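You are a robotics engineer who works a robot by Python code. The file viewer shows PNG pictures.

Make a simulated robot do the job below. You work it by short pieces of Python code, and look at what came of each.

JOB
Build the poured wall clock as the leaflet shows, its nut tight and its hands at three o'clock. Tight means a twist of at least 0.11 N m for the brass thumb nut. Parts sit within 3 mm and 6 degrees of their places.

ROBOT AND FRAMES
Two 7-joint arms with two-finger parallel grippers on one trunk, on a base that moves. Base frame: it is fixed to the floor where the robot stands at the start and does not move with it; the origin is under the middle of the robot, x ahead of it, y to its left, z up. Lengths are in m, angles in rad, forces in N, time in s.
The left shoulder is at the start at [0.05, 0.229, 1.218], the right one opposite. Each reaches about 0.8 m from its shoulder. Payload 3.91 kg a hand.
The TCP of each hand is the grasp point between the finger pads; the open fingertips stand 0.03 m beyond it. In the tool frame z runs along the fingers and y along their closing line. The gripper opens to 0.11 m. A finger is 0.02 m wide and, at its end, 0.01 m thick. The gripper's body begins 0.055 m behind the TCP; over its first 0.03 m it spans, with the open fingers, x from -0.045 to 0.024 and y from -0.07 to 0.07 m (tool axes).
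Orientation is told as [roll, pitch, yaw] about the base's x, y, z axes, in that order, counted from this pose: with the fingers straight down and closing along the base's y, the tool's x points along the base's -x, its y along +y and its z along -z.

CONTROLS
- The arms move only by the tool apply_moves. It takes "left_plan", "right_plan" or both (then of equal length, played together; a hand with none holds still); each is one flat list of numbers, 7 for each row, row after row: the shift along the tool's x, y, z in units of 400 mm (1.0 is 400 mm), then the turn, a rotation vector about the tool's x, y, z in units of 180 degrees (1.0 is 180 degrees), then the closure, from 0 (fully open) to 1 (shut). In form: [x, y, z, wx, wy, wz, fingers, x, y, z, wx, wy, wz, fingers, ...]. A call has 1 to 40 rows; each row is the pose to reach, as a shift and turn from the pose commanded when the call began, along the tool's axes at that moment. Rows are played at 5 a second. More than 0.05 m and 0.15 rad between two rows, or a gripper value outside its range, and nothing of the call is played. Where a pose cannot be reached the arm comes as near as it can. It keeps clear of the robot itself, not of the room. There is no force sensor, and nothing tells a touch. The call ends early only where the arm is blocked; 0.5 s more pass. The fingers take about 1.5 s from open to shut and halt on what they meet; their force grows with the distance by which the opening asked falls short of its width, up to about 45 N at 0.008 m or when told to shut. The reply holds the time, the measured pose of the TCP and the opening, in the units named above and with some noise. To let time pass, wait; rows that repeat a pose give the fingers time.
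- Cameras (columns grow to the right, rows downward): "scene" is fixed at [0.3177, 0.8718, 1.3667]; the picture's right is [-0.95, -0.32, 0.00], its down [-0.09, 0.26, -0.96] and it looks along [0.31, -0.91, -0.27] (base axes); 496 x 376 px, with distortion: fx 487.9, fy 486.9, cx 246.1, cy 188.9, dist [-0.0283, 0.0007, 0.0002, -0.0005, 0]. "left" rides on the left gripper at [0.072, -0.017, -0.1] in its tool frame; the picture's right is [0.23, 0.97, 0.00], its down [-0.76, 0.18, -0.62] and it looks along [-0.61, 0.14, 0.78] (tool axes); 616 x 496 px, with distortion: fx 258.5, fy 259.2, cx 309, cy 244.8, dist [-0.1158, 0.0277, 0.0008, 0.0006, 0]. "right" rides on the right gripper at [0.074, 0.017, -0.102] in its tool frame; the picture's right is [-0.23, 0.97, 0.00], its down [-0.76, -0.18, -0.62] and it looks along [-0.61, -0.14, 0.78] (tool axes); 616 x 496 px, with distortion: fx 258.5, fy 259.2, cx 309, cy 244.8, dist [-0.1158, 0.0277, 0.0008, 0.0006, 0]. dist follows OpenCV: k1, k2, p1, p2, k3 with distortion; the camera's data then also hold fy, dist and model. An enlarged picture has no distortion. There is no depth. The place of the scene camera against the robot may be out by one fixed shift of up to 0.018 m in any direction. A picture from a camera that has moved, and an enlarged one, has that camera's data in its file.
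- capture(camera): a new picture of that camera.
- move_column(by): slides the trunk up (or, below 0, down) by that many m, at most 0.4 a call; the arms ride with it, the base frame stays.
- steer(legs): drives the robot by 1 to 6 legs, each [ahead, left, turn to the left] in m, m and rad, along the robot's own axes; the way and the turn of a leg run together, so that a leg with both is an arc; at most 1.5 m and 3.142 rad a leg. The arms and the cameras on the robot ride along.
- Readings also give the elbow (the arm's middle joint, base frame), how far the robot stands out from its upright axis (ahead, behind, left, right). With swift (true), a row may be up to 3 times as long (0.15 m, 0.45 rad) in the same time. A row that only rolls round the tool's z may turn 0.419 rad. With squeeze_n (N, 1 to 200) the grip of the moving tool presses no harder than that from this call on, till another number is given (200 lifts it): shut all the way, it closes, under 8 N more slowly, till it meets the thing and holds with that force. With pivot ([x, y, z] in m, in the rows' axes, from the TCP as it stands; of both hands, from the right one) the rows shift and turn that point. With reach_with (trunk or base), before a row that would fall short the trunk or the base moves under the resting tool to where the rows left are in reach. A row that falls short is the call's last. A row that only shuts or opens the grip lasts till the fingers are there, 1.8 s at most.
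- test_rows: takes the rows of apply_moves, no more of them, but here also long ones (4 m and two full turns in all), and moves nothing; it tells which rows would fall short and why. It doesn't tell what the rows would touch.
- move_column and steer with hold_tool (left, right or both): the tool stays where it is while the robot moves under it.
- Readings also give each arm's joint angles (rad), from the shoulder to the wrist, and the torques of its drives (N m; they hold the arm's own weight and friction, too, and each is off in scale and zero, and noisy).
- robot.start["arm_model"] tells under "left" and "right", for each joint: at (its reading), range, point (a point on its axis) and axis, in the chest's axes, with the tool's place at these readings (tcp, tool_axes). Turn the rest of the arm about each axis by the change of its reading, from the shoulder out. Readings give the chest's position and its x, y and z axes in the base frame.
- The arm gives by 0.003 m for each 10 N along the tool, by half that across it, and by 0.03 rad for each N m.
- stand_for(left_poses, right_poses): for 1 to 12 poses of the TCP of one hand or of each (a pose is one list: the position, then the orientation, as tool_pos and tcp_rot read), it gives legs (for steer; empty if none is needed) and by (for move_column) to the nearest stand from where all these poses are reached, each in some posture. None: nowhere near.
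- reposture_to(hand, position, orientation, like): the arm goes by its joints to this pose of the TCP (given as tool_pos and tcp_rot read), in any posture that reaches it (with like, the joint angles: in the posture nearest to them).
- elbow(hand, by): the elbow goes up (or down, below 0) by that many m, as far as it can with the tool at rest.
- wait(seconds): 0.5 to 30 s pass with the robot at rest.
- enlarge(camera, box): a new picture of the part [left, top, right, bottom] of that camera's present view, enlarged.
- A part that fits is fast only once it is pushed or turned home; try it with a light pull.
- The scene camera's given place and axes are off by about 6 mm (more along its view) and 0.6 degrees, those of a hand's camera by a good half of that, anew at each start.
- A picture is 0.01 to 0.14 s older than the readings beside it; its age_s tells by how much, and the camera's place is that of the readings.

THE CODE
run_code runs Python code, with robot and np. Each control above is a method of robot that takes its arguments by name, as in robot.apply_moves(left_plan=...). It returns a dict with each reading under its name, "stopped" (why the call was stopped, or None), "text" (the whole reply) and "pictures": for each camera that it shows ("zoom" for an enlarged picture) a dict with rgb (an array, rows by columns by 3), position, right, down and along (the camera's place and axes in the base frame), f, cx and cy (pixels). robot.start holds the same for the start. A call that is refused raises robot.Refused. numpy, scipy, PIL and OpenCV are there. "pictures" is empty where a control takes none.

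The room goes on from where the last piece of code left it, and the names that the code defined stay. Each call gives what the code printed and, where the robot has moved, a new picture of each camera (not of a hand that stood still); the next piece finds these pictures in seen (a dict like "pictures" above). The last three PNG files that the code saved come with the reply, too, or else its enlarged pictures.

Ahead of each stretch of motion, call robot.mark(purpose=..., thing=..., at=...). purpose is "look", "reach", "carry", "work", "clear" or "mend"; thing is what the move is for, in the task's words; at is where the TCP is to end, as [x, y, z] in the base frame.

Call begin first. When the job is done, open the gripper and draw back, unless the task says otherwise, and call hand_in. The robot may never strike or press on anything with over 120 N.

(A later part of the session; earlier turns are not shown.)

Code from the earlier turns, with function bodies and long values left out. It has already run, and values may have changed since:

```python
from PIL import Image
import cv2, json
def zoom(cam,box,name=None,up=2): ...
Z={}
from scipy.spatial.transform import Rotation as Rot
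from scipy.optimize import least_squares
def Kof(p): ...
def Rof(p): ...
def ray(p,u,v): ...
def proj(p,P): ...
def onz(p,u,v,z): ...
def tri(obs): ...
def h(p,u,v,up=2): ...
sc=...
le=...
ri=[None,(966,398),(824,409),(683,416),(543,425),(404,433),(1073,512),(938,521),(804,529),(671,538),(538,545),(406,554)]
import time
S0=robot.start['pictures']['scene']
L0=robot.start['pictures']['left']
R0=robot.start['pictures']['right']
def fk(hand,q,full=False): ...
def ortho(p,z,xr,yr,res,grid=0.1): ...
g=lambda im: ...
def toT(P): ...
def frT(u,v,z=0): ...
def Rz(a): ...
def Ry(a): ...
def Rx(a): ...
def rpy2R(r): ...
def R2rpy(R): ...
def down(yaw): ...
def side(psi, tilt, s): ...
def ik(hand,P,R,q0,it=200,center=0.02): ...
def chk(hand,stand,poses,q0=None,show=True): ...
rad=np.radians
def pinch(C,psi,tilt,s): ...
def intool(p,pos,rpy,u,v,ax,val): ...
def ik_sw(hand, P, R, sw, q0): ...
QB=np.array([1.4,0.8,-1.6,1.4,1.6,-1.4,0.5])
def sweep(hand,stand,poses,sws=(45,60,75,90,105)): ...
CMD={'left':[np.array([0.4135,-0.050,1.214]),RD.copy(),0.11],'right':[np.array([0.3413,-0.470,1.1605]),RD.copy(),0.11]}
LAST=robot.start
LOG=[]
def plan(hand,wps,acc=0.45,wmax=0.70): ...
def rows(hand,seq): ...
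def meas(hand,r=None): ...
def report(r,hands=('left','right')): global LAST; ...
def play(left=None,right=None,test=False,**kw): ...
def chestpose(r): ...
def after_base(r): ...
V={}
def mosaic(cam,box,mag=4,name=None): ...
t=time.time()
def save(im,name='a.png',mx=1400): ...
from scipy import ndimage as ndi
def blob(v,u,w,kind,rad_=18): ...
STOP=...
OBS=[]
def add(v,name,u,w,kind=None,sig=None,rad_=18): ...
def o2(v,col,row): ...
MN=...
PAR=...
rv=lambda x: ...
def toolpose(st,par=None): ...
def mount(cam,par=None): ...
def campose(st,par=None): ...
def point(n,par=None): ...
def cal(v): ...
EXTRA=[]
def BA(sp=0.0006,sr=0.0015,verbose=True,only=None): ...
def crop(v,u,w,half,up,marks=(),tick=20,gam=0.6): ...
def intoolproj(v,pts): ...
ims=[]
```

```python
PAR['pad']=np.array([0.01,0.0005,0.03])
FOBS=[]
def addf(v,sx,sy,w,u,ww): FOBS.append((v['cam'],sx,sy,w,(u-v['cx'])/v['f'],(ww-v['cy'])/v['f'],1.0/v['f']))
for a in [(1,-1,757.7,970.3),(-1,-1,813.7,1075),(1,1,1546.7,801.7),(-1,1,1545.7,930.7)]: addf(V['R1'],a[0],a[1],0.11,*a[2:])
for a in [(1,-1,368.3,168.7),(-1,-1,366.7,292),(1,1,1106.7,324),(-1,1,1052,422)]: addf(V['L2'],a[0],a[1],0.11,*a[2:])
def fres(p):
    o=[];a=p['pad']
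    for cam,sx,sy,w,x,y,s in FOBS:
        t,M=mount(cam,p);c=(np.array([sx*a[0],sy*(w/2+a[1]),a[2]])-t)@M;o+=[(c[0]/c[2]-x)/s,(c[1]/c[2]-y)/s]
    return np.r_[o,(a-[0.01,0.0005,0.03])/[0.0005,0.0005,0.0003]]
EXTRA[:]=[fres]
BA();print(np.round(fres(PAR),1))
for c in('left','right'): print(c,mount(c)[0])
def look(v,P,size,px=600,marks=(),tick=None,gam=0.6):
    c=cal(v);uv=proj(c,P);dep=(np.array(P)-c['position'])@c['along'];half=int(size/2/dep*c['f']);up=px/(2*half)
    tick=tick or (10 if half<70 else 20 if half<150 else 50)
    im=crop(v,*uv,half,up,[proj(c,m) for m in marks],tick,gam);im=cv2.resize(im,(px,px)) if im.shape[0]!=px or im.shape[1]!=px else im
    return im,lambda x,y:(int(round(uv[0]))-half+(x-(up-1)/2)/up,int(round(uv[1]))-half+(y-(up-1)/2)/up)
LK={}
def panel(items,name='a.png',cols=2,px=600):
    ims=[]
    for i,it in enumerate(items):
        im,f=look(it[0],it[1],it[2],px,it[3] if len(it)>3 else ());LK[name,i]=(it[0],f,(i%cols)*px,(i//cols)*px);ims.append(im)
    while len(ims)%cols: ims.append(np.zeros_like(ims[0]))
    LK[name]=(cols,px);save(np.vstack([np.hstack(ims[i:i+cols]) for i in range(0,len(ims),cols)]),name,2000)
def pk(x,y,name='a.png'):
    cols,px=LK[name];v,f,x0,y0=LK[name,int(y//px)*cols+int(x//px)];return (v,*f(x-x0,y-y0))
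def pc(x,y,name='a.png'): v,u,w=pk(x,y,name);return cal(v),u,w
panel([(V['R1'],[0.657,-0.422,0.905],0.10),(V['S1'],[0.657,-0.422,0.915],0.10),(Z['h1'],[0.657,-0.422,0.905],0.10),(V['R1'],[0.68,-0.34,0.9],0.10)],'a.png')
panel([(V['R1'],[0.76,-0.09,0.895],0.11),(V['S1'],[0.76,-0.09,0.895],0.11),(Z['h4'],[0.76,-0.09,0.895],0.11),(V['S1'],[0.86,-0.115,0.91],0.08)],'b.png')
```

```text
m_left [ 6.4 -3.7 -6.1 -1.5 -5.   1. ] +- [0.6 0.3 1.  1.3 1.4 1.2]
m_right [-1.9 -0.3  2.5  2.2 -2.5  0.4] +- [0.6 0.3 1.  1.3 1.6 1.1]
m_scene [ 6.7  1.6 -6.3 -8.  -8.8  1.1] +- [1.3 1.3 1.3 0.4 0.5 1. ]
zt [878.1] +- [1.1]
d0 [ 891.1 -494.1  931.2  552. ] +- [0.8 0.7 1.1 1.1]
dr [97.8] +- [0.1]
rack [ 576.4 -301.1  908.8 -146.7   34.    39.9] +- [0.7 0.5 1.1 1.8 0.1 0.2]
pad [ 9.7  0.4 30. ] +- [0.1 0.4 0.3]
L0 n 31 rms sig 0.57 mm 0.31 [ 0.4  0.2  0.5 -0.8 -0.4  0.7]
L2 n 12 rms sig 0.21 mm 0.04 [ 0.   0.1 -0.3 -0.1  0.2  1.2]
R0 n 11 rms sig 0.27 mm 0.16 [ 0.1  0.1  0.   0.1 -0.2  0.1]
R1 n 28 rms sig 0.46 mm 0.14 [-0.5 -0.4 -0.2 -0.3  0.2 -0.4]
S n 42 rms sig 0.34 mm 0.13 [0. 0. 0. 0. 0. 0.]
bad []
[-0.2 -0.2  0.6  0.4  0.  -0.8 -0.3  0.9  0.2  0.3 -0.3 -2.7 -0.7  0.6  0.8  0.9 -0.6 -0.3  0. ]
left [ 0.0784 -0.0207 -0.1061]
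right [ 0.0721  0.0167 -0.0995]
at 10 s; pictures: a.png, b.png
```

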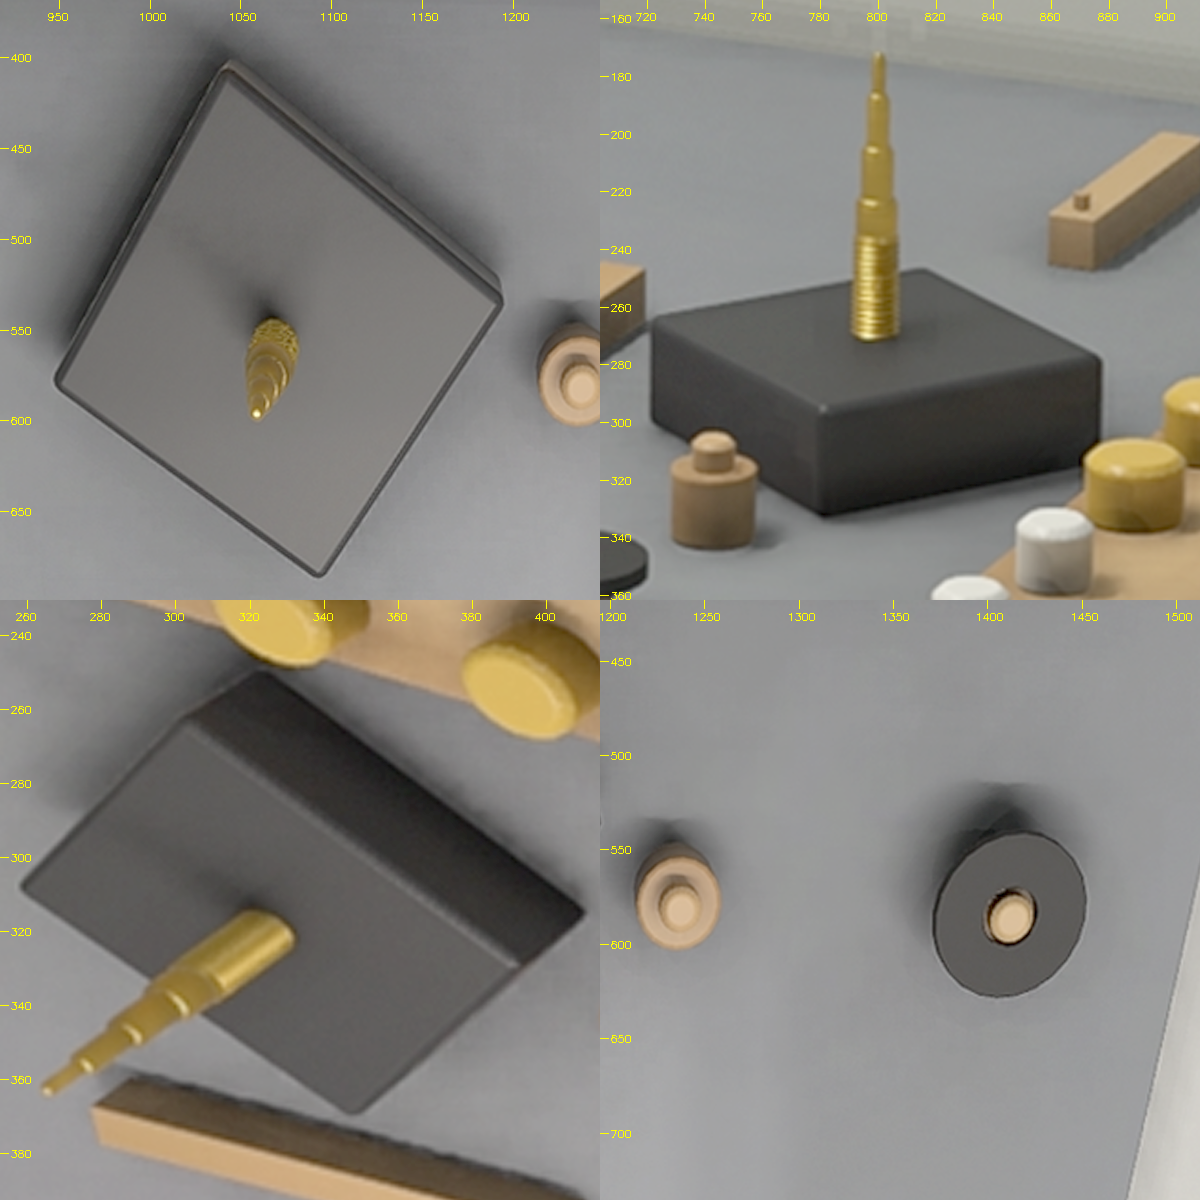

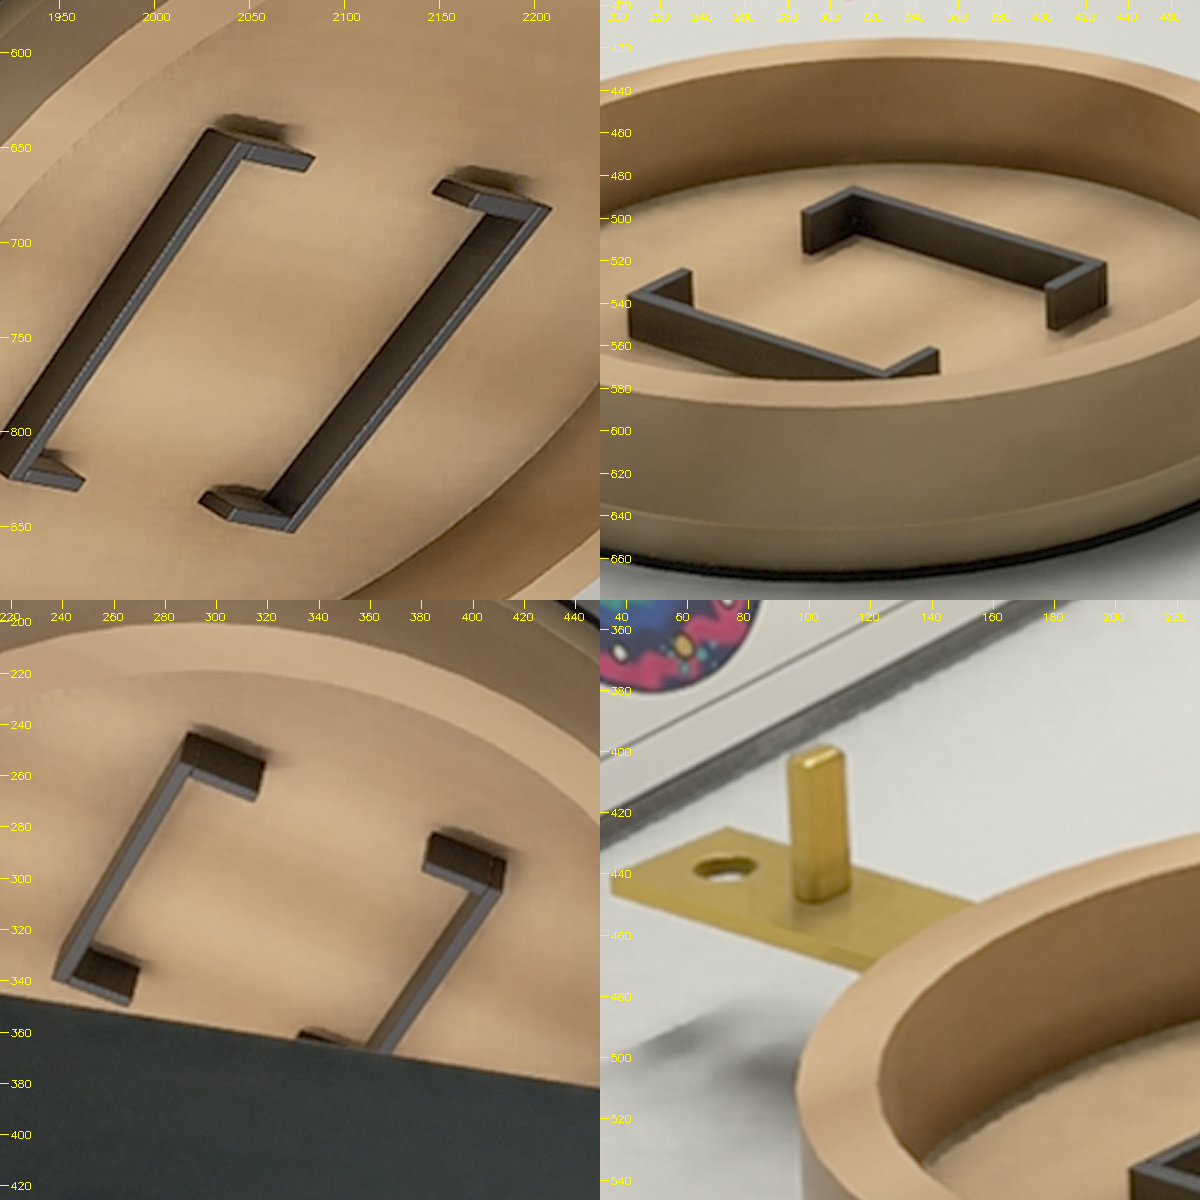

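```python
MV={n:tri([pc(*p) for p in ps]) for n,ps in dict(A=[(228,68),(1103,358),(187,718)],B=[(505,303),(825,408),(518,965)],C=[(320,580),(650,317),(356,1117)],D=[(52,381),(925,267),(18,887)],tip=[(257,413),(879,52),(48,1090)]).items()}
for k,x in MV.items(): print(k,*x)
Q=np.array([MV[k][0] for k in 'ABCD']);print('centre',Q.mean(0),[ (np.linalg.norm(Q[i]-Q[i-1]).round(4),np.degrees(np.arctan2(*(Q[i]-Q[i-1])[1::-1])).round(1)) for i in range(4)])
def zat(c,u,w,xy): # height where the ray passes a vertical line, and the miss
    o,d=ray(c,u,w);t=((np.array(xy[:2])-o[:2])@d[:2])/(d[:2]@d[:2]);p=o+t*d;return round(p[2],4),round(float(np.cross(d[:2]/np.linalg.norm(d[:2]),np.array(xy[:2])-p[:2])),4)
print('bottom',zat(*pc(825,517),MV['B'][0]))
tp=MV['tip'][0]
for nm,l,r_ in [('tip',(872,70),(886,70)),('s2',(867,97),(890,97)),('s3',(861,150),(893,150)),('s4',(856,203),(897,203)),('thr',(854,238),(899,238)),('base',(852,333),(899,333))]:
    a=zat(*pc(*l),tp);b=zat(*pc(*r_),tp);print(nm,a[0],'dia',round(abs(a[1]-b[1]),4))
BR={n:tri([pc(*p,'b.png') for p in ps]) for n,ps in dict(nr=[(243,143),(1107,263),(182,760)],nl=[(552,208),(503,890)],fl=[(292,533),(628,294)],fr=[(12,479),(852,185),(52,977)]).items()}
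for k,x in BR.items(): print(k,*x)
Q2=np.array([x[0] for x in BR.values()]);print('centre',Q2.mean(0),[ (np.linalg.norm(Q2[i]-Q2[i-1]).round(4),np.degrees(np.arctan2(*(Q2[i]-Q2[i-1])[1::-1])).round(1)) for i in range(4)])
print('floor',zat(*pc(1107,306,'b.png'),BR['nr'][0]))
zb=Q2[:,2].mean()
print('wall thick',np.linalg.norm(onz(*pc(815,210,'b.png'),zb)-onz(*pc(803,208,'b.png'),zb)),[onz(*pc(*p,'b.png'),zb) for p in [(552,208),(527,217),(315,158),(307,170),(480,193),(470,205)]])
print('rub',tri([pc(1010,918),(cal(V['S1']),693,343)]))
```

```text
A [ 0.6239 -0.4281  0.9065] [0.0001 0.0001 0.    ]
B [ 0.6609 -0.3886  0.9068] [0.0004 0.0001 0.0004]
C [ 0.7012 -0.4254  0.9062] [0.0002 0.0003 0.0004]
D [ 0.6638 -0.4657  0.9064] [0.0001 0.0002 0.0002]
tip [ 0.6625 -0.427   0.956 ] [0.0001 0.0002 0.0003]
centre [ 0.6624 -0.427   0.9065] [(np.float64(0.0548), np.float64(136.7)), (np.float64(0.0541), np.float64(46.9)), (np.float64(0.0547), np.float64(-42.4)), (np.float64(0.055), np.float64(-132.9))]
bottom (np.float64(0.888), 0.0003)
tip 0.9531 dia 0.0023
s2 0.9484 dia 0.0038
s3 0.9392 dia 0.0053
s4 0.9299 dia 0.0068
thr 0.9238 dia 0.0075
base 0.9071 dia 0.0079
nr [ 0.729  -0.1135  0.8969] [0.0005 0.0002 0.0003]
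nl [ 0.7474 -0.0544  0.8965] [0.0002 0.0002]
fl [ 0.8068 -0.0734  0.8968] [0.0001 0.0001]
fr [ 0.7882 -0.1322  0.897 ] [0.0004 0.0001 0.0005]
centre [ 0.7679 -0.0934  0.8968] [(np.float64(0.0621), np.float64(162.5)), (np.float64(0.0619), np.float64(72.6)), (np.float64(0.0623), np.float64(-17.7)), (np.float64(0.0617), np.float64(-107.5))]
floor (np.float64(0.8882), 0.0)
wall thick 0.00255494557061685 [array([ 0.7475, -0.0545,  0.8968]), array([ 0.7486, -0.0581,  0.8968]), array([ 0.7336, -0.0997,  0.8968]), array([ 0.7355, -0.1002,  0.8968]), array([ 0.7433, -0.0684,  0.8968]), array([ 0.7452, -0.0691,  0.8968])]
rub (array([ 0.6841, -0.3223,  0.9034]), array([0.0001, 0.0001]))
at 10 s; pictures: none, as the robot has not moved
```

```python
MC=np.array([0.6624,-0.427]);BC=np.array([0.7679,-0.0934]);MY=rad(47.2);BY=rad(-17.5)
def P3(xy,z): return np.array([xy[0],xy[1],z])
def tst(hand,poses,w=0.07):
    r=robot.test_rows(**{hand+'_plan':rows(hand,[(np.array(P),R,w) for P,R in poses])});print(r['text']);return r
tst('right',[(P3(MC,1.0),down(MY)),(P3(MC,0.923),down(MY)),(P3(MC,0.97),down(MY)),(P3(BC,0.97),down(BY+np.pi/2)),(P3(BC,0.923),down(BY+np.pi/2))])
c,A=chestpose(LAST);q0=np.array(LAST['right_joint angles'])
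for sw in (60,70,80):
    q,e,pts=ik_sw('right',A.T@(P3(MC,1.03)-c),A.T@down(MY),rad(sw),QB);print(sw,np.round(q,2),round(e,4))
    for t in np.linspace(0,1,6):
        p,T,pts,_=fk('right',q0+(q-q0)*t,True);print('   ',np.round(toT(c+A@p),3),np.round(A@T[:,2],2),'elb',np.round(toT(c+A@pts[3]),3))
```

```text
every row is in reach
60 [ 2.44  1.35 -2.57  1.71  1.72 -1.53 -0.45] 0.0814
    [0.16  0.234 1.16 ] [ 0. -0. -1.] elb [-0.122  0.142  1.399]
    [0.133 0.175 1.113] [ 0.04  0.15 -0.99] elb [-0.165  0.099  1.332]
    [0.129 0.185 1.048] [ 0.01  0.29 -0.96] elb [-0.159  0.081  1.261]
    [0.148 0.229 1.007] [-0.06  0.33 -0.94] elb [-0.117  0.085  1.219]
    [0.175 0.258 1.003] [-0.12  0.21 -0.97] elb [-0.068  0.1    1.224]
    [0.203 0.24  1.036] [-0.11 -0.04 -0.99] elb [-0.042  0.116  1.27 ]
70 [ 2.48  1.43 -2.57  1.76  1.67 -1.56 -0.45] 0.0642
    [0.16  0.234 1.16 ] [ 0. -0. -1.] elb [-0.122  0.142  1.399]
    [0.13  0.171 1.118] [ 0.04  0.13 -0.99] elb [-0.169  0.1    1.335]
    [0.123 0.176 1.055] [ 0.02  0.26 -0.97] elb [-0.169  0.081  1.265]
    [0.14  0.215 1.014] [-0.04  0.3  -0.95] elb [-0.132  0.082  1.219]
    [0.167 0.245 1.007] [-0.09  0.2  -0.98] elb [-0.085  0.093  1.217]
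    [0.193 0.233 1.034] [-0.09 -0.03 -1.  ] elb [-0.058  0.106  1.253]
80 [ 0.69  1.76 -0.8   1.93  1.67 -1.43 -0.49] 0.0
    [0.16  0.234 1.16 ] [ 0. -0. -1.] elb [-0.122  0.142  1.399]
    [0.153 0.211 1.137] [ 0.  0. -1.] elb [-0.131  0.123  1.373]
    [0.148 0.198 1.11 ] [ 0.    0.01 -1.  ] elb [-0.136  0.108  1.345]
    [0.146 0.194 1.082] [-0.    0.01 -1.  ] elb [-0.135  0.097  1.316]
    [0.147 0.199 1.055] [-0.    0.01 -1.  ] elb [-0.129  0.09   1.288]
    [0.152 0.211 1.03 ] [-0.  0. -1.] elb [-0.118  0.087  1.261]
at 10 s; pictures: scene
```

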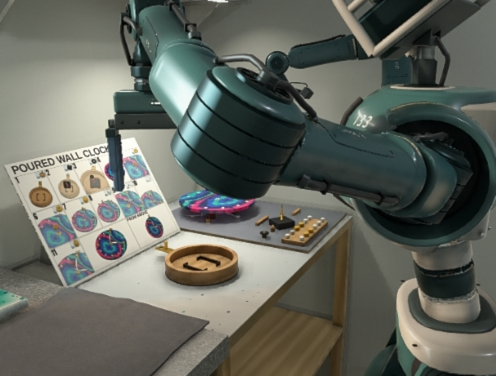

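```python
robot.mark(purpose='reach',thing='clock movement',at=list(P3(MC,0.922)))
r=play(right=plan('right',[dict(P=P3(MC,1.02),R=down(MY),w=0.074),dict(P=P3(MC,0.965),v=0.12)]))
NS=[2]
def shoot(cam,pts=None,box=None,mag=4,margin=25):
    NS[0]+=1;st=cam[0].upper()+str(NS[0])
    if cam=='scene': name=st;st='S';base=dict(S0)
    else: name=st;STOP[st]=(cam,meas(cam));PAR['e_'+st]=np.zeros(6);base=dict(L0 if cam=='left' else R0)
    if box is None:
        base['stop']=st;uv=np.atleast_2d(proj(cal(base),np.array(pts)));box=[*(uv.min(0)-margin),*(uv.max(0)+margin)]
    v=mosaic(cam,box,mag,name);v['stop']=st;v['name']=name;print('view',name,v['rgb'].shape);return v
v=shoot('right',box=[100,0,616,310],mag=4);save(g(v['rgb']))
```

```text
t 11.9 stopped None chest [0.284, 0.0237, 1.2199]
  right [ 0.6595 -0.427   0.9657] err mm [-2.9  0.   0.7] rot [ 0.001  0.004 -0.005] w 0.0743 q [0.084, 1.829, -0.511, 1.908, 1.695, -1.094, -0.482] elbT [-0.091  0.099  1.292] tq [5.43, 11.06, 5.9, -0.58, -0.08, -0.07, 0.03]
  extra {"right joints allow a turn about the tool's z of": [4.189, -2.443]}
view R3 (1437, 2367, 3)
at 12 s; pictures: scene, right, a.png
```

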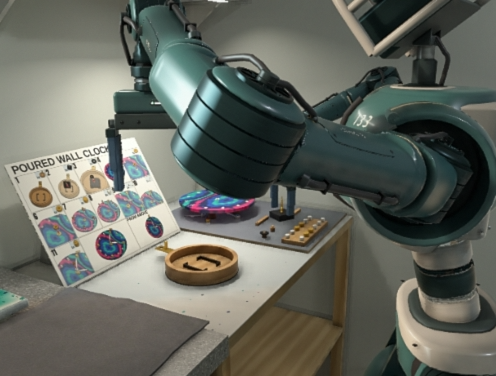

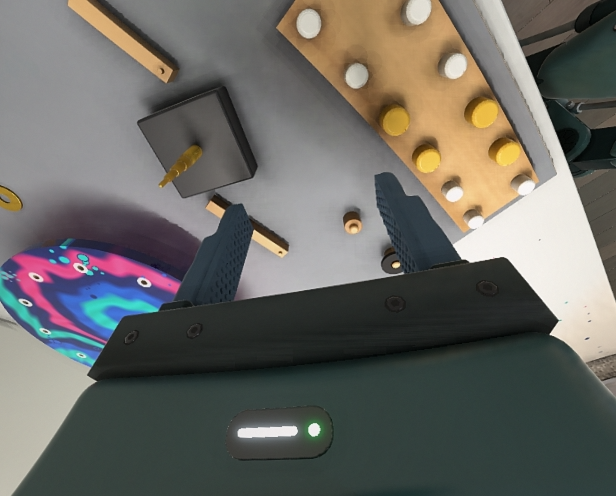

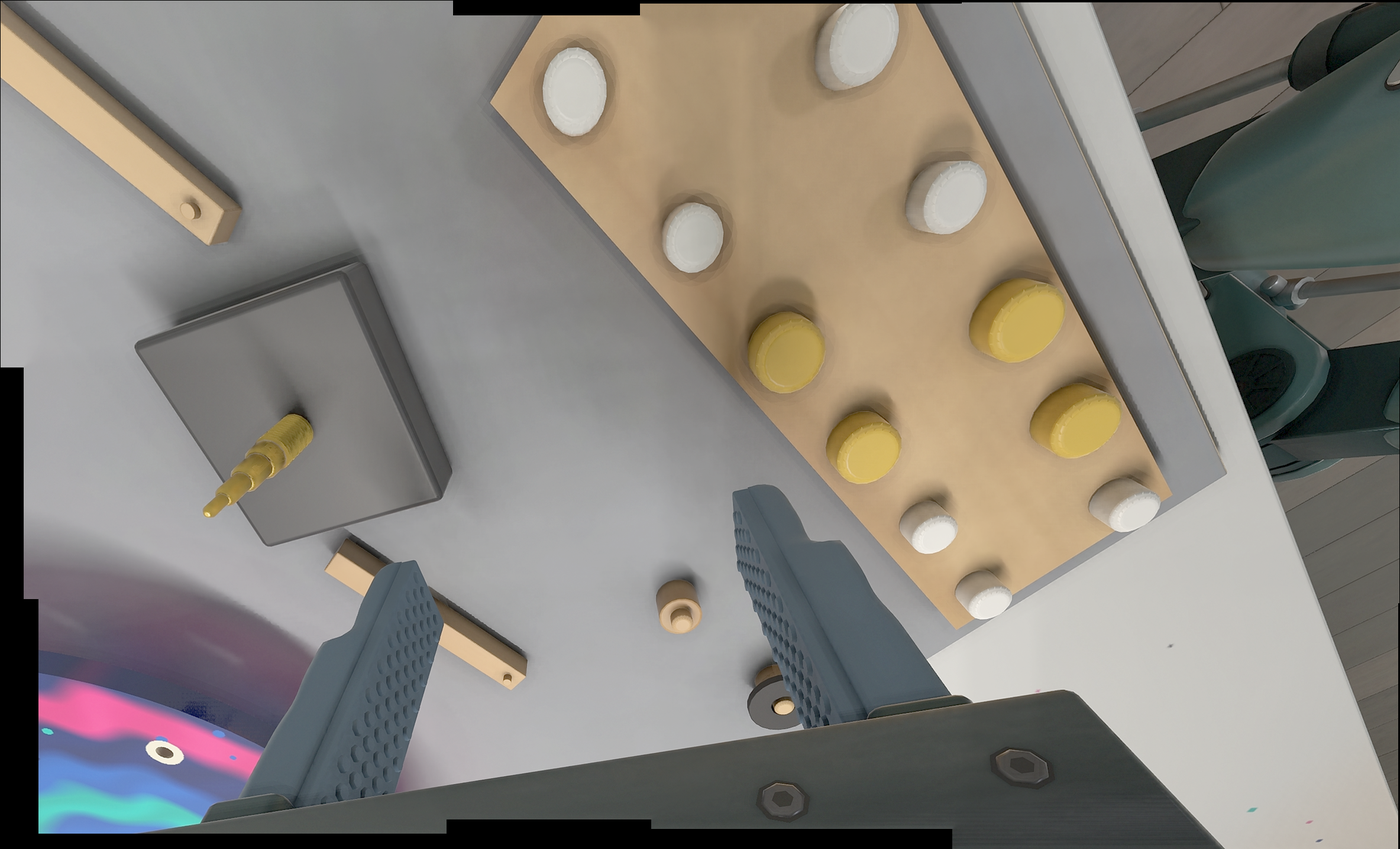

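```python
s=shoot('scene',box=[250,180,355,255],mag=6)
print(r['text'])
save(np.hstack([ortho(cal(V['R1']),0.9065,(0.55,0.78),(-0.62,-0.30),0.0005,0.05),ortho(cal(V['R3']),0.9065,(0.55,0.78),(-0.62,-0.30),0.0005,0.05)]),'a.png');save(cv2.resize(g(s['rgb']),None,fx=1.8,fy=1.8,interpolation=cv2.INTER_CUBIC),'b.png')
```

```text
view S4 (459, 645, 3)
time: 11.9
left_tool_pos: [0.6367, 0.3054, 1.2215]
left_tcp_rot: [-0.002, 0.001, -1.201]
left_grip_width: 0.1101
left_joint angles: [2.03, 0.969, -1.492, 1.92, 1.991, -1.901, -0.276]
left_joint torques: [8.71, -2.46, 5.78, -2.16, -0.01, 0.0, 0.02]
left_elbow: [0.4524, 0.5193, 1.3056]
right_tool_pos: [0.6595, -0.427, 0.9657]
right_tcp_rot: [0.003, 0.002, 0.819]
right_grip_width: 0.0743
right_joint angles: [0.084, 1.829, -0.511, 1.908, 1.695, -1.094, -0.482]
right_joint torques: [5.43, 11.06, 5.9, -0.58, -0.08, -0.07, 0.03]
right_elbow: [0.4039, -0.4982, 1.2923]
right joints allow a turn about the tool's z of: [4.189, -2.443]
trunk travel left (down, up): [-0.44, 0.063]
robot x, y, heading: [0.2857, 0.027, 0.106]
stands out: [0.452, 0.295, 0.536, 0.591]
chest position: [0.284, 0.0237, 1.2199]
chest axes: [[0.9941, 0.1081, 0.0], [-0.1081, 0.9941, 0.0001], [0.0, -0.0001, 1.0]]
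at 12 s; pictures: a.png, b.png
```

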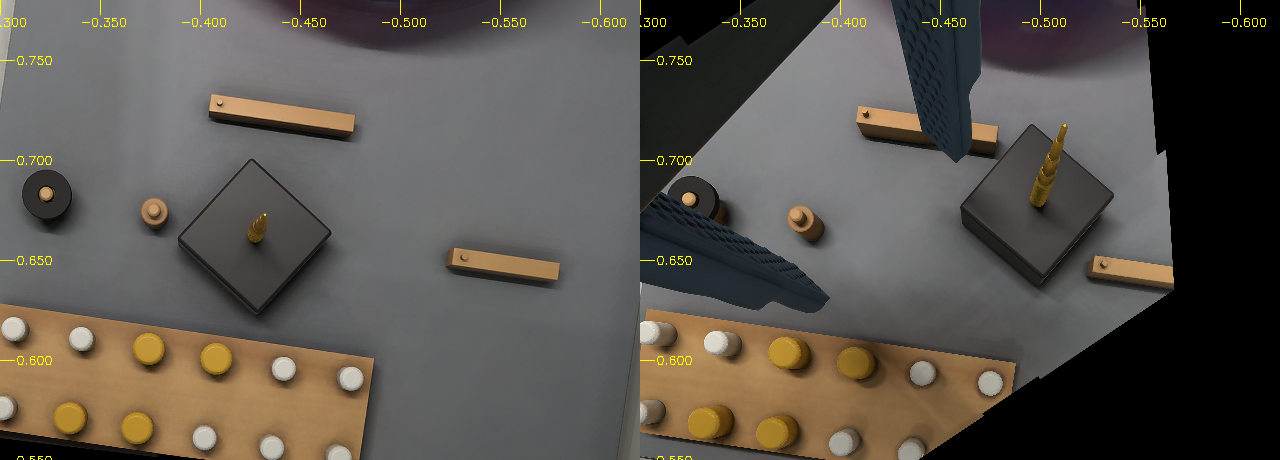

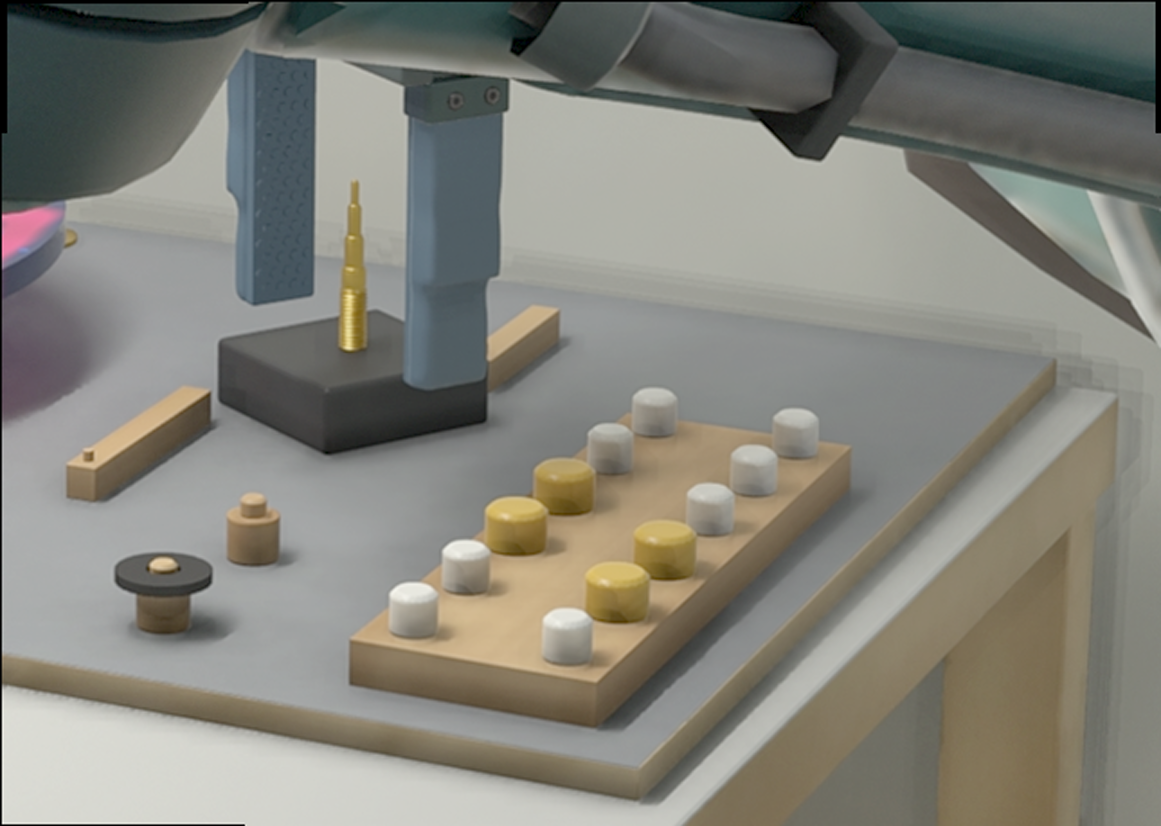

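```python
def pj(c,P):
    q=(np.atleast_2d(P)-c['position'])@Rof(c);return q[:,:2]/q[:,2:]*c['f']+[c['cx'],c['cy']]
TH=np.linspace(0,2*np.pi,120,endpoint=False)
def rev(C,prof,R=np.eye(3)): return np.vstack([np.stack([r_*np.cos(TH),r_*np.sin(TH),np.full(len(TH),z_)],1) for r_,z_ in prof])@R.T+np.array(C)
def boxp(C,yaw,a,hh,ch=0.001,R=np.eye(3)):
    p=[[sx*(a/2-dx),sy*(a/2-dy),z_] for sx in(-1,1) for sy in(-1,1) for dx,dy,z_ in[(0,ch,-ch),(ch,0,-ch),(ch,ch,0),(0,ch,-hh+ch),(ch,0,-hh+ch),(ch,ch,-hh)]]
    return np.array(p)@(R@Rz(yaw)).T+np.array(C)
def fingermask(v,hand,w,which=(-1,1),pad=0.0012):
    c=cal(v);P,R=toolpose(v['stop']) if v['cam']==hand else meas(hand);m=np.zeros(v['rgb'].shape[:2],np.uint8)
    for s in which:
        for y1,z0,z1 in[(0.0105,-0.002,0.03),(0.0145,-0.06,0.002)]:
            pts=np.array([[x,s*(w/2+y),z_] for x in(-0.01-pad,0.01+pad) for y in(-pad,y1+pad) for z_ in(z0,z1+pad)])
            cv2.fillConvexPoly(m,cv2.convexHull(pj(c,pts@R.T+P).astype(np.int32)),1)
    return m
def fitsil(views,fn,x0,search=(10,5,3),masks=None,keep=None,prior=None,minc=5,verbose=True):
    x=np.array(x0,float);cs=[cal(v) if 'stop' in v else v for v in views]
    for sr in search:
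        data=[]
        for j,(v,c) in enumerate(zip(views,cs)):
            H=cv2.convexHull(pj(c,fn(x)).astype(np.float32))[:,0].astype(float);H=np.vstack([H,H[:1]]);d=np.diff(H,axis=0);L=np.linalg.norm(d,axis=1);cum=np.r_[0,np.cumsum(L)]
            s=np.arange(0,cum[-1],max(1.5,cum[-1]/260));i=np.clip(np.searchsorted(cum,s,'right')-1,0,len(L)-1);t=d[i]/np.maximum(L[i],1e-9)[:,None];p=H[i]+t*(s-cum[i])[:,None]
            n=np.stack([t[:,1],-t[:,0]],1);n*=np.sign(((p-H.mean(0))*n).sum(1))[:,None]
            o=np.arange(-sr-1.5,sr+1.51,0.25);im=v['rgb']
            pr=np.mean([cv2.remap(im,*[(p[:,None,k]+n[:,None,k]*o+t[:,None,k]*tt).astype(np.float32) for k in(0,1)],cv2.INTER_CUBIC).astype(float) for tt in(-1,0,1)],0)
            pr=255*(pr/255)**0.6;gm=np.linalg.norm(ndi.gaussian_filter1d(pr,3.2,axis=1,order=1),axis=2)*4
            k=np.argmax(gm*np.exp(-0.5*(o/(0.9*sr))**2)*(np.abs(o)<=sr),1);ok=gm[np.arange(len(k)),k]>minc*0.5
            e=p+n*o[k][:,None];ok&=(e[:,0]>3)&(e[:,1]>3)&(e[:,0]<im.shape[1]-4)&(e[:,1]<im.shape[0]-4)
            if masks and masks[j] is not None: ok&=masks[j][p[:,1].astype(int).clip(0,im.shape[0]-1),p[:,0].astype(int).clip(0,im.shape[1]-1)]==0
            if keep: ok&=keep(j,p,n)
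            data.append((c,n[ok],e[ok]))
        def res(y):
            Q=fn(y);o=[(pj(c,Q)@n.T).max(0)-(n*e).sum(1) for c,n,e in data]
            return np.concatenate(o+([(y-np.array(x0))/np.array(prior)] if prior is not None else []))
        s=least_squares(res,x,x_scale=0.001,loss='cauchy',f_scale=max(0.5,sr/5));x=s.x
    if verbose: print('fit',np.round(x,4),'n',[len(d[1]) for d in data],'mad px %.2f'%np.median(np.abs(s.fun)))
    return x,[d[2] for d in data]
def showfit(items,name='a.png',px=500,cols=3):
    ims=[]
    for v,Q,E in items:
        c=cal(v) if 'stop' in v else v;uv=pj(c,Q);H=cv2.convexHull(uv.astype(np.float32))[:,0];ctr=(H.min(0)+H.max(0))/2;half=int((H.max(0)-H.min(0)).max()*0.72)+4;up=px/(2*half)
        im=crop(v,*ctr,half,up,tick=0);im=cv2.resize(im,(px,px));f=lambda q:(q-[int(round(ctr[0]))-half,int(round(ctr[1]))-half])*up+(up-1)/2
        cv2.polylines(im,[np.round(f(H)*16).astype(np.int32)],True,(255,0,0),1,cv2.LINE_AA,4)
        if E is not None:
            for q in f(E[::3]): cv2.circle(im,(int(q[0]),int(q[1])),1,(0,255,0),-1)
        ims.append(im)
    cols=min(cols,len(ims))
    while len(ims)%cols: ims.append(np.zeros_like(ims[0]))
    save(np.vstack([np.hstack(ims[i:i+cols]) for i in range(0,len(ims),cols)]),name,2000)
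it=[]
for i,r0 in[(9,0.008),(11,0.006)]:
    P=point('pg%d'%i);fn=lambda x:rev([x[0],x[1],x[2]],[(x[3]-0.0013,0),(x[3],-0.0013),(x[3],-x[4])])
    x,E=fitsil([V['R1'],V['S1']],fn,[*P,r0,0.012],search=(4,3,2));it+=[(V['R1'],fn(x),E[0]),(V['S1'],fn(x),E[1])]
    fn2=lambda y:fn([*y,*x[2:]]);y,E=fitsil([V['R3']],fn2,x[:2],search=(14,6,3));it.append((V['R3'],fn2(y),E[0]))
showfit(it,'a.png')
fnm=lambda x:boxp(x[:3],x[3],x[4],x[5])
x,E=fitsil([V['R1'],V['S1']],fnm,[0.6624,-0.427,0.9065,MY,0.056,0.019],search=(4,3,2));it=[(V['R1'],fnm(x),E[0]),(V['S1'],fnm(x),E[1])];MD=x
f2=lambda y:boxp([y[0],y[1],MD[2]],y[2],MD[4],MD[5]);y,E=fitsil([V['R3']],f2,[0.679,-0.4985,rad(50)],search=(14,6,3));it.append((V['R3'],f2(y),E[0]))
y2,E=fitsil([V['S4']],f2,y,search=(5,3,2),masks=[fingermask(V['S4'],'right',0.074)]);it.append((V['S4'],f2(y2),E[0]))
showfit(it,'b.png',cols=2)
```

```text
fit [ 0.6008 -0.4078  0.9101  0.0078  0.011 ] n [142, 77] mad px 0.23
fit [ 0.5985 -0.4074] n [260] mad px 0.53
fit [ 0.5909 -0.4751  0.91    0.0059  0.011 ] n [118, 62] mad px 0.21
fit [ 0.5899 -0.4747] n [240] mad px 1.35
fit [ 0.6627 -0.4274  0.9067  0.8145  0.0555  0.0192] n [260, 260] mad px 0.22
fit [ 0.6799 -0.4985  0.8939] n [255] mad px 1.31
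fit [ 0.6821 -0.499   0.8765] n [214] mad px 0.13
at 12 s; pictures: a.png, b.png
```

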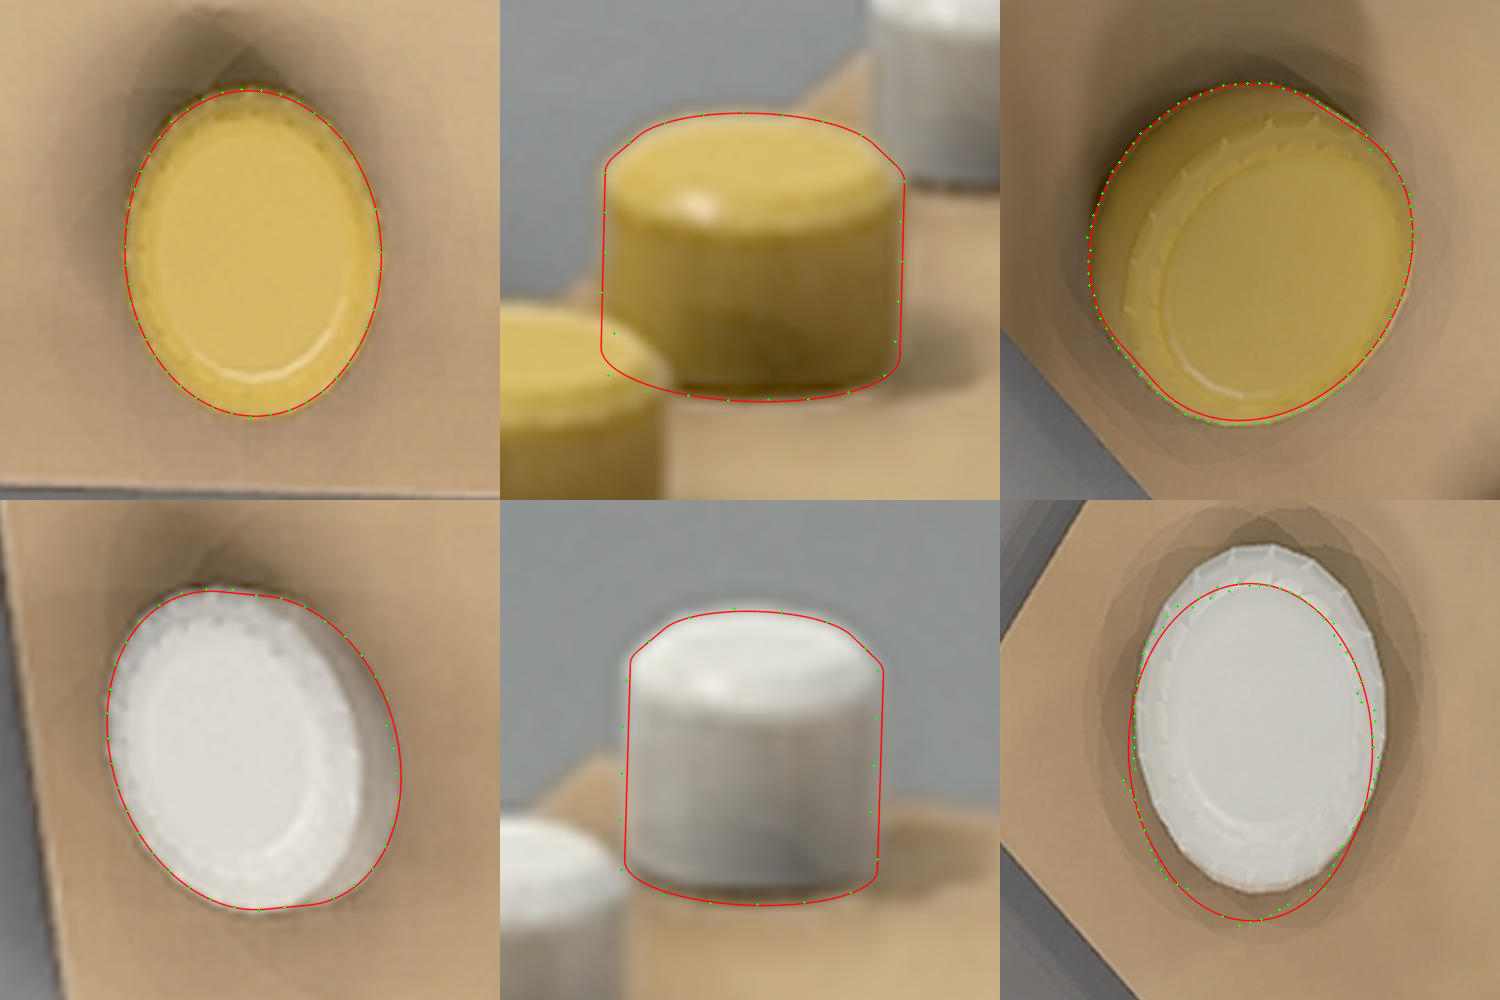

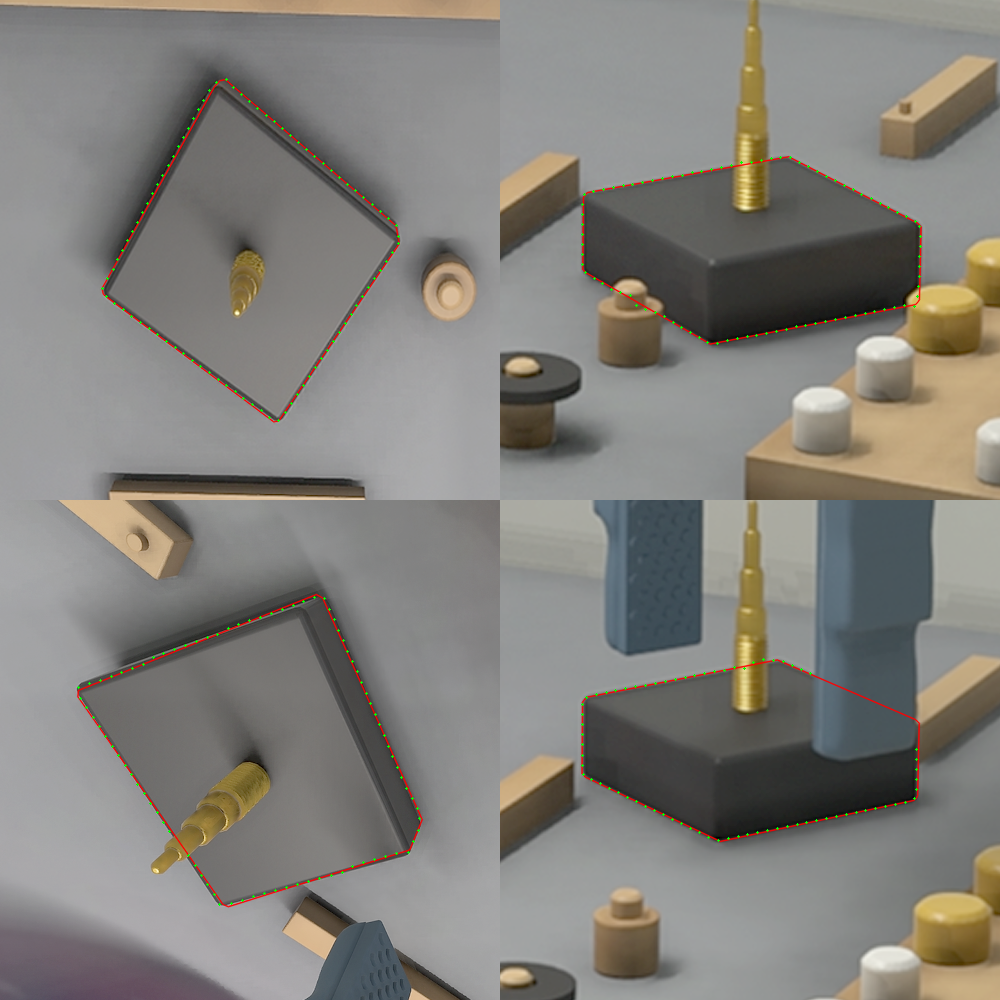

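```python
def chroma(v,lum=0.25):
    key='chr%g'%lum
    if key not in v:
        im=cv2.GaussianBlur(v['rgb'].astype(np.float32),(0,0),0.7)+6;l=np.log(im);m=l.mean(2,keepdims=True)
        x=(128+110*(l-m)+lum*110*(m-4.5)).clip(0,255);v[key]=(255*(x/255)**(1/0.6)).astype(np.uint8)
    o={k:v[k] for k in v if not k.startswith('chr')};o['rgb']=v[key];return o
BRASS={1,2,8,9}
PH=0.0115
def pegshape(C,brass,R=np.eye(3)): r_=0.008 if brass else 0.006;return rev(C,[(r_-0.0013,0),(r_,-0.0013),(r_,-PH)],R)
def inview(v,P,m=40):
    c=cal(v);q=(np.array(P)-c['position'])@Rof(c)
    if q[2]<0.03: return False
    u,w=pj(c,P)[0];H,W=v['rgb'].shape[:2];return m<u<W-m and m<w<H-m and v['rgb'][int(w),int(u)].sum()>0
def obs_pegs(v,ids,search=(12,6,3),mask=None,show=None,sig=0.6):
    it=[]
    for i in ids:
        P=point('pg%d'%i)
        if not inview(v,P): continue
        fn=lambda y:pegshape([y[0],y[1],P[2]],i in BRASS)
        y,E=fitsil([chroma(v)],fn,P[:2],search=search,masks=[mask],verbose=False,minc=4)
        if len(E[0])<30: continue
        add(v,'pg%d'%i,*pj(cal(v),[y[0],y[1],P[2]])[0],sig=sig);it.append((v,fn(y),E[0]))
    if show: showfit(it,show,px=250,cols=6)
def obs_auto(v,names,kind,size,mask=None,maxd=None):
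    c=cal(v);got=[]
    for n in names:
        P=point(n)
        if not inview(v,P,10): continue
        u,w=pj(c,P)[0];s=size*c['f']/((P-c['position'])@c['along'])
        if mask is not None and mask[max(0,int(w-s*.6)):int(w+s*.6),max(0,int(u-s*.6)):int(u+s*.6)].any(): continue
        b=blob(v,u,w,kind,int(max(10,s)))
        if b is None or np.hypot(b[0]-u,b[1]-w)>(maxd or 0.6*max(10,s)): continue
        add(v,n,*b,sig=0.4 if s<30 else 0.6);got.append(n)
    return got
def selfmask(v,w,held=None):
    m=fingermask(v,v['cam'],w);t,M=mount(v['cam'])
    pts=np.array([[x,y,z_] for x in(-0.03,0.0245) for y in(-max(0.058,w/2+0.018),max(0.058,w/2+0.018)) for z_ in(-0.1,-0.053)]);c=(pts-t)@M
    cv2.fillConvexPoly(m,cv2.convexHull((c[:,:2]/np.maximum(c[:,2:],0.005)*v['f']+[v['cx'],v['cy']]).astype(np.int32)),1);return m
PAR['rack'][2]=0.91;PAR['e_R3'][:3]=[0.0022,0,0]
obs_pegs(V['S1'],range(12),(3,2),sig=0.4,show='a.png');obs_pegs(V['R1'],range(12),(4,2),sig=0.5)
for k in('h1','h3'): obs_pegs(Z[k],range(1,12) if k=='h3' else range(12),(3,2),sig=0.4)
m=selfmask(V['R3'],0.074)
obs_pegs(V['R3'],range(12),(14,6,3),m,'b.png',sig=0.8)
print(obs_auto(V['R3'],[k for k in PAR if k.startswith('sp_')],'spot',0.005,m),obs_auto(V['R3'],['d0_%d'%i for i in range(13)],'ring',0.011,m))
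BA(sp=0.0012,sr=0.002)
def compare(st,v):
    cam=STOP[st][0];P,R=toolpose(st);lg=LOG[v['log']];t,M=MN[cam]
    Rg=Rof(v)@M.T;Pg=v['position']-Rg@t;c,A=chestpose(lg);p,T=fk(cam,lg[cam+'_joint angles'])
    for n,(p_,R_) in dict(reading=STOP[st][1],cmd=lg['cmd'][cam][:2],cam=(Pg,Rg),fk=(c+A@p,A@T)).items(): print(st,n.ljust(8),np.round(1000*(p_-P),1),np.round(1000*Rot.from_matrix(R_@R.T).as_rotvec(),1))
for k in('R1','R3','L2'): compare(k,V[k])
```

```text
['sp_d', 'sp_e', 'sp_n'] ['d0_7']
m_left [ 6.6 -3.6 -6.2 -1.4 -5.6  2.2] +- [0.7 0.3 1.1 1.5 1.7 1.3]
m_right [-1.8 -0.1  2.5  3.2 -3.1  1.1] +- [0.6 0.3 1.  1.3 1.4 1.2]
m_scene [ 7.4  1.6 -5.6 -8.1 -8.6 -0.3] +- [1.6 1.9 1.4 0.4 0.4 1.2]
zt [879.] +- [1.2]
d0 [ 889.7 -494.4  932.   550.6] +- [1.  0.8 1.2 1.3]
dr [97.8] +- [0.2]
rack [ 575.2 -301.3  911.1 -147.3   34.    40. ] +- [0.8 0.6 1.2 1.2 0.1 0.1]
pad [ 9.7  0.4 30. ] +- [0.1 0.4 0.3]
L0 n 31 rms sig 0.50 mm 0.10 [-0.1  0.4  0.8 -0.7 -0.3  0.5]
L2 n 12 rms sig 0.13 mm 0.02 [-0.1 -0.1 -0.2 -0.6  0.3  1.1]
R0 n 11 rms sig 0.31 mm 0.06 [ 0.3  0.7 -0.7  0.1 -0.3 -0.1]
R1 n 31 rms sig 0.41 mm 0.06 [-1.5 -0.7  0.3  0.9  0.9 -0.8]
R3 n 15 rms sig 1.16 mm 0.13 [ 1.2 -0.2 -0.1 -0.5 -1.4 -0. ]
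S n 42 rms sig 0.62 mm 0.11 [0. 0. 0. 0. 0. 0.]
bad []
R1 reading  [ 1.5  0.7 -0.3] [-0.9 -0.9  0.8]
R1 cmd      [ 1.1 -1.5 -0.1] [-0.1  0.1  0.1]
R1 cam      [-1.5  1.3 -0.6] [ 0.2  1.2 -1. ]
R1 fk       [ 0.8 -1.1  0.1] [-0.3 -1.4  0.4]
R3 reading  [-1.2  0.2  0.1] [0.5 1.4 0. ]
R3 cmd      [ 1.7  0.2 -0.6] [-0.1 -2.1  4.8]
R3 cam      [-0.6 -0.5 -1.3] [-0.3  0.6  0.7]
R3 fk       [ 0.5 -0.3 -0.6] [ 1.4 -0.7  0. ]
L2 reading  [0.1 0.1 0.2] [ 0.6 -0.3 -1.1]
L2 cmd      [-0.5 -1.9 -2. ] [ 0.3 -2.6 -0.8]
L2 cam      [-0.9  0.6 -1.1] [ 0.   0.8 -0.9]
L2 fk       [ 0.6 -0.9 -0.2] [ 0.2 -0.9 -0.6]
at 12 s; pictures: a.png, b.png
```

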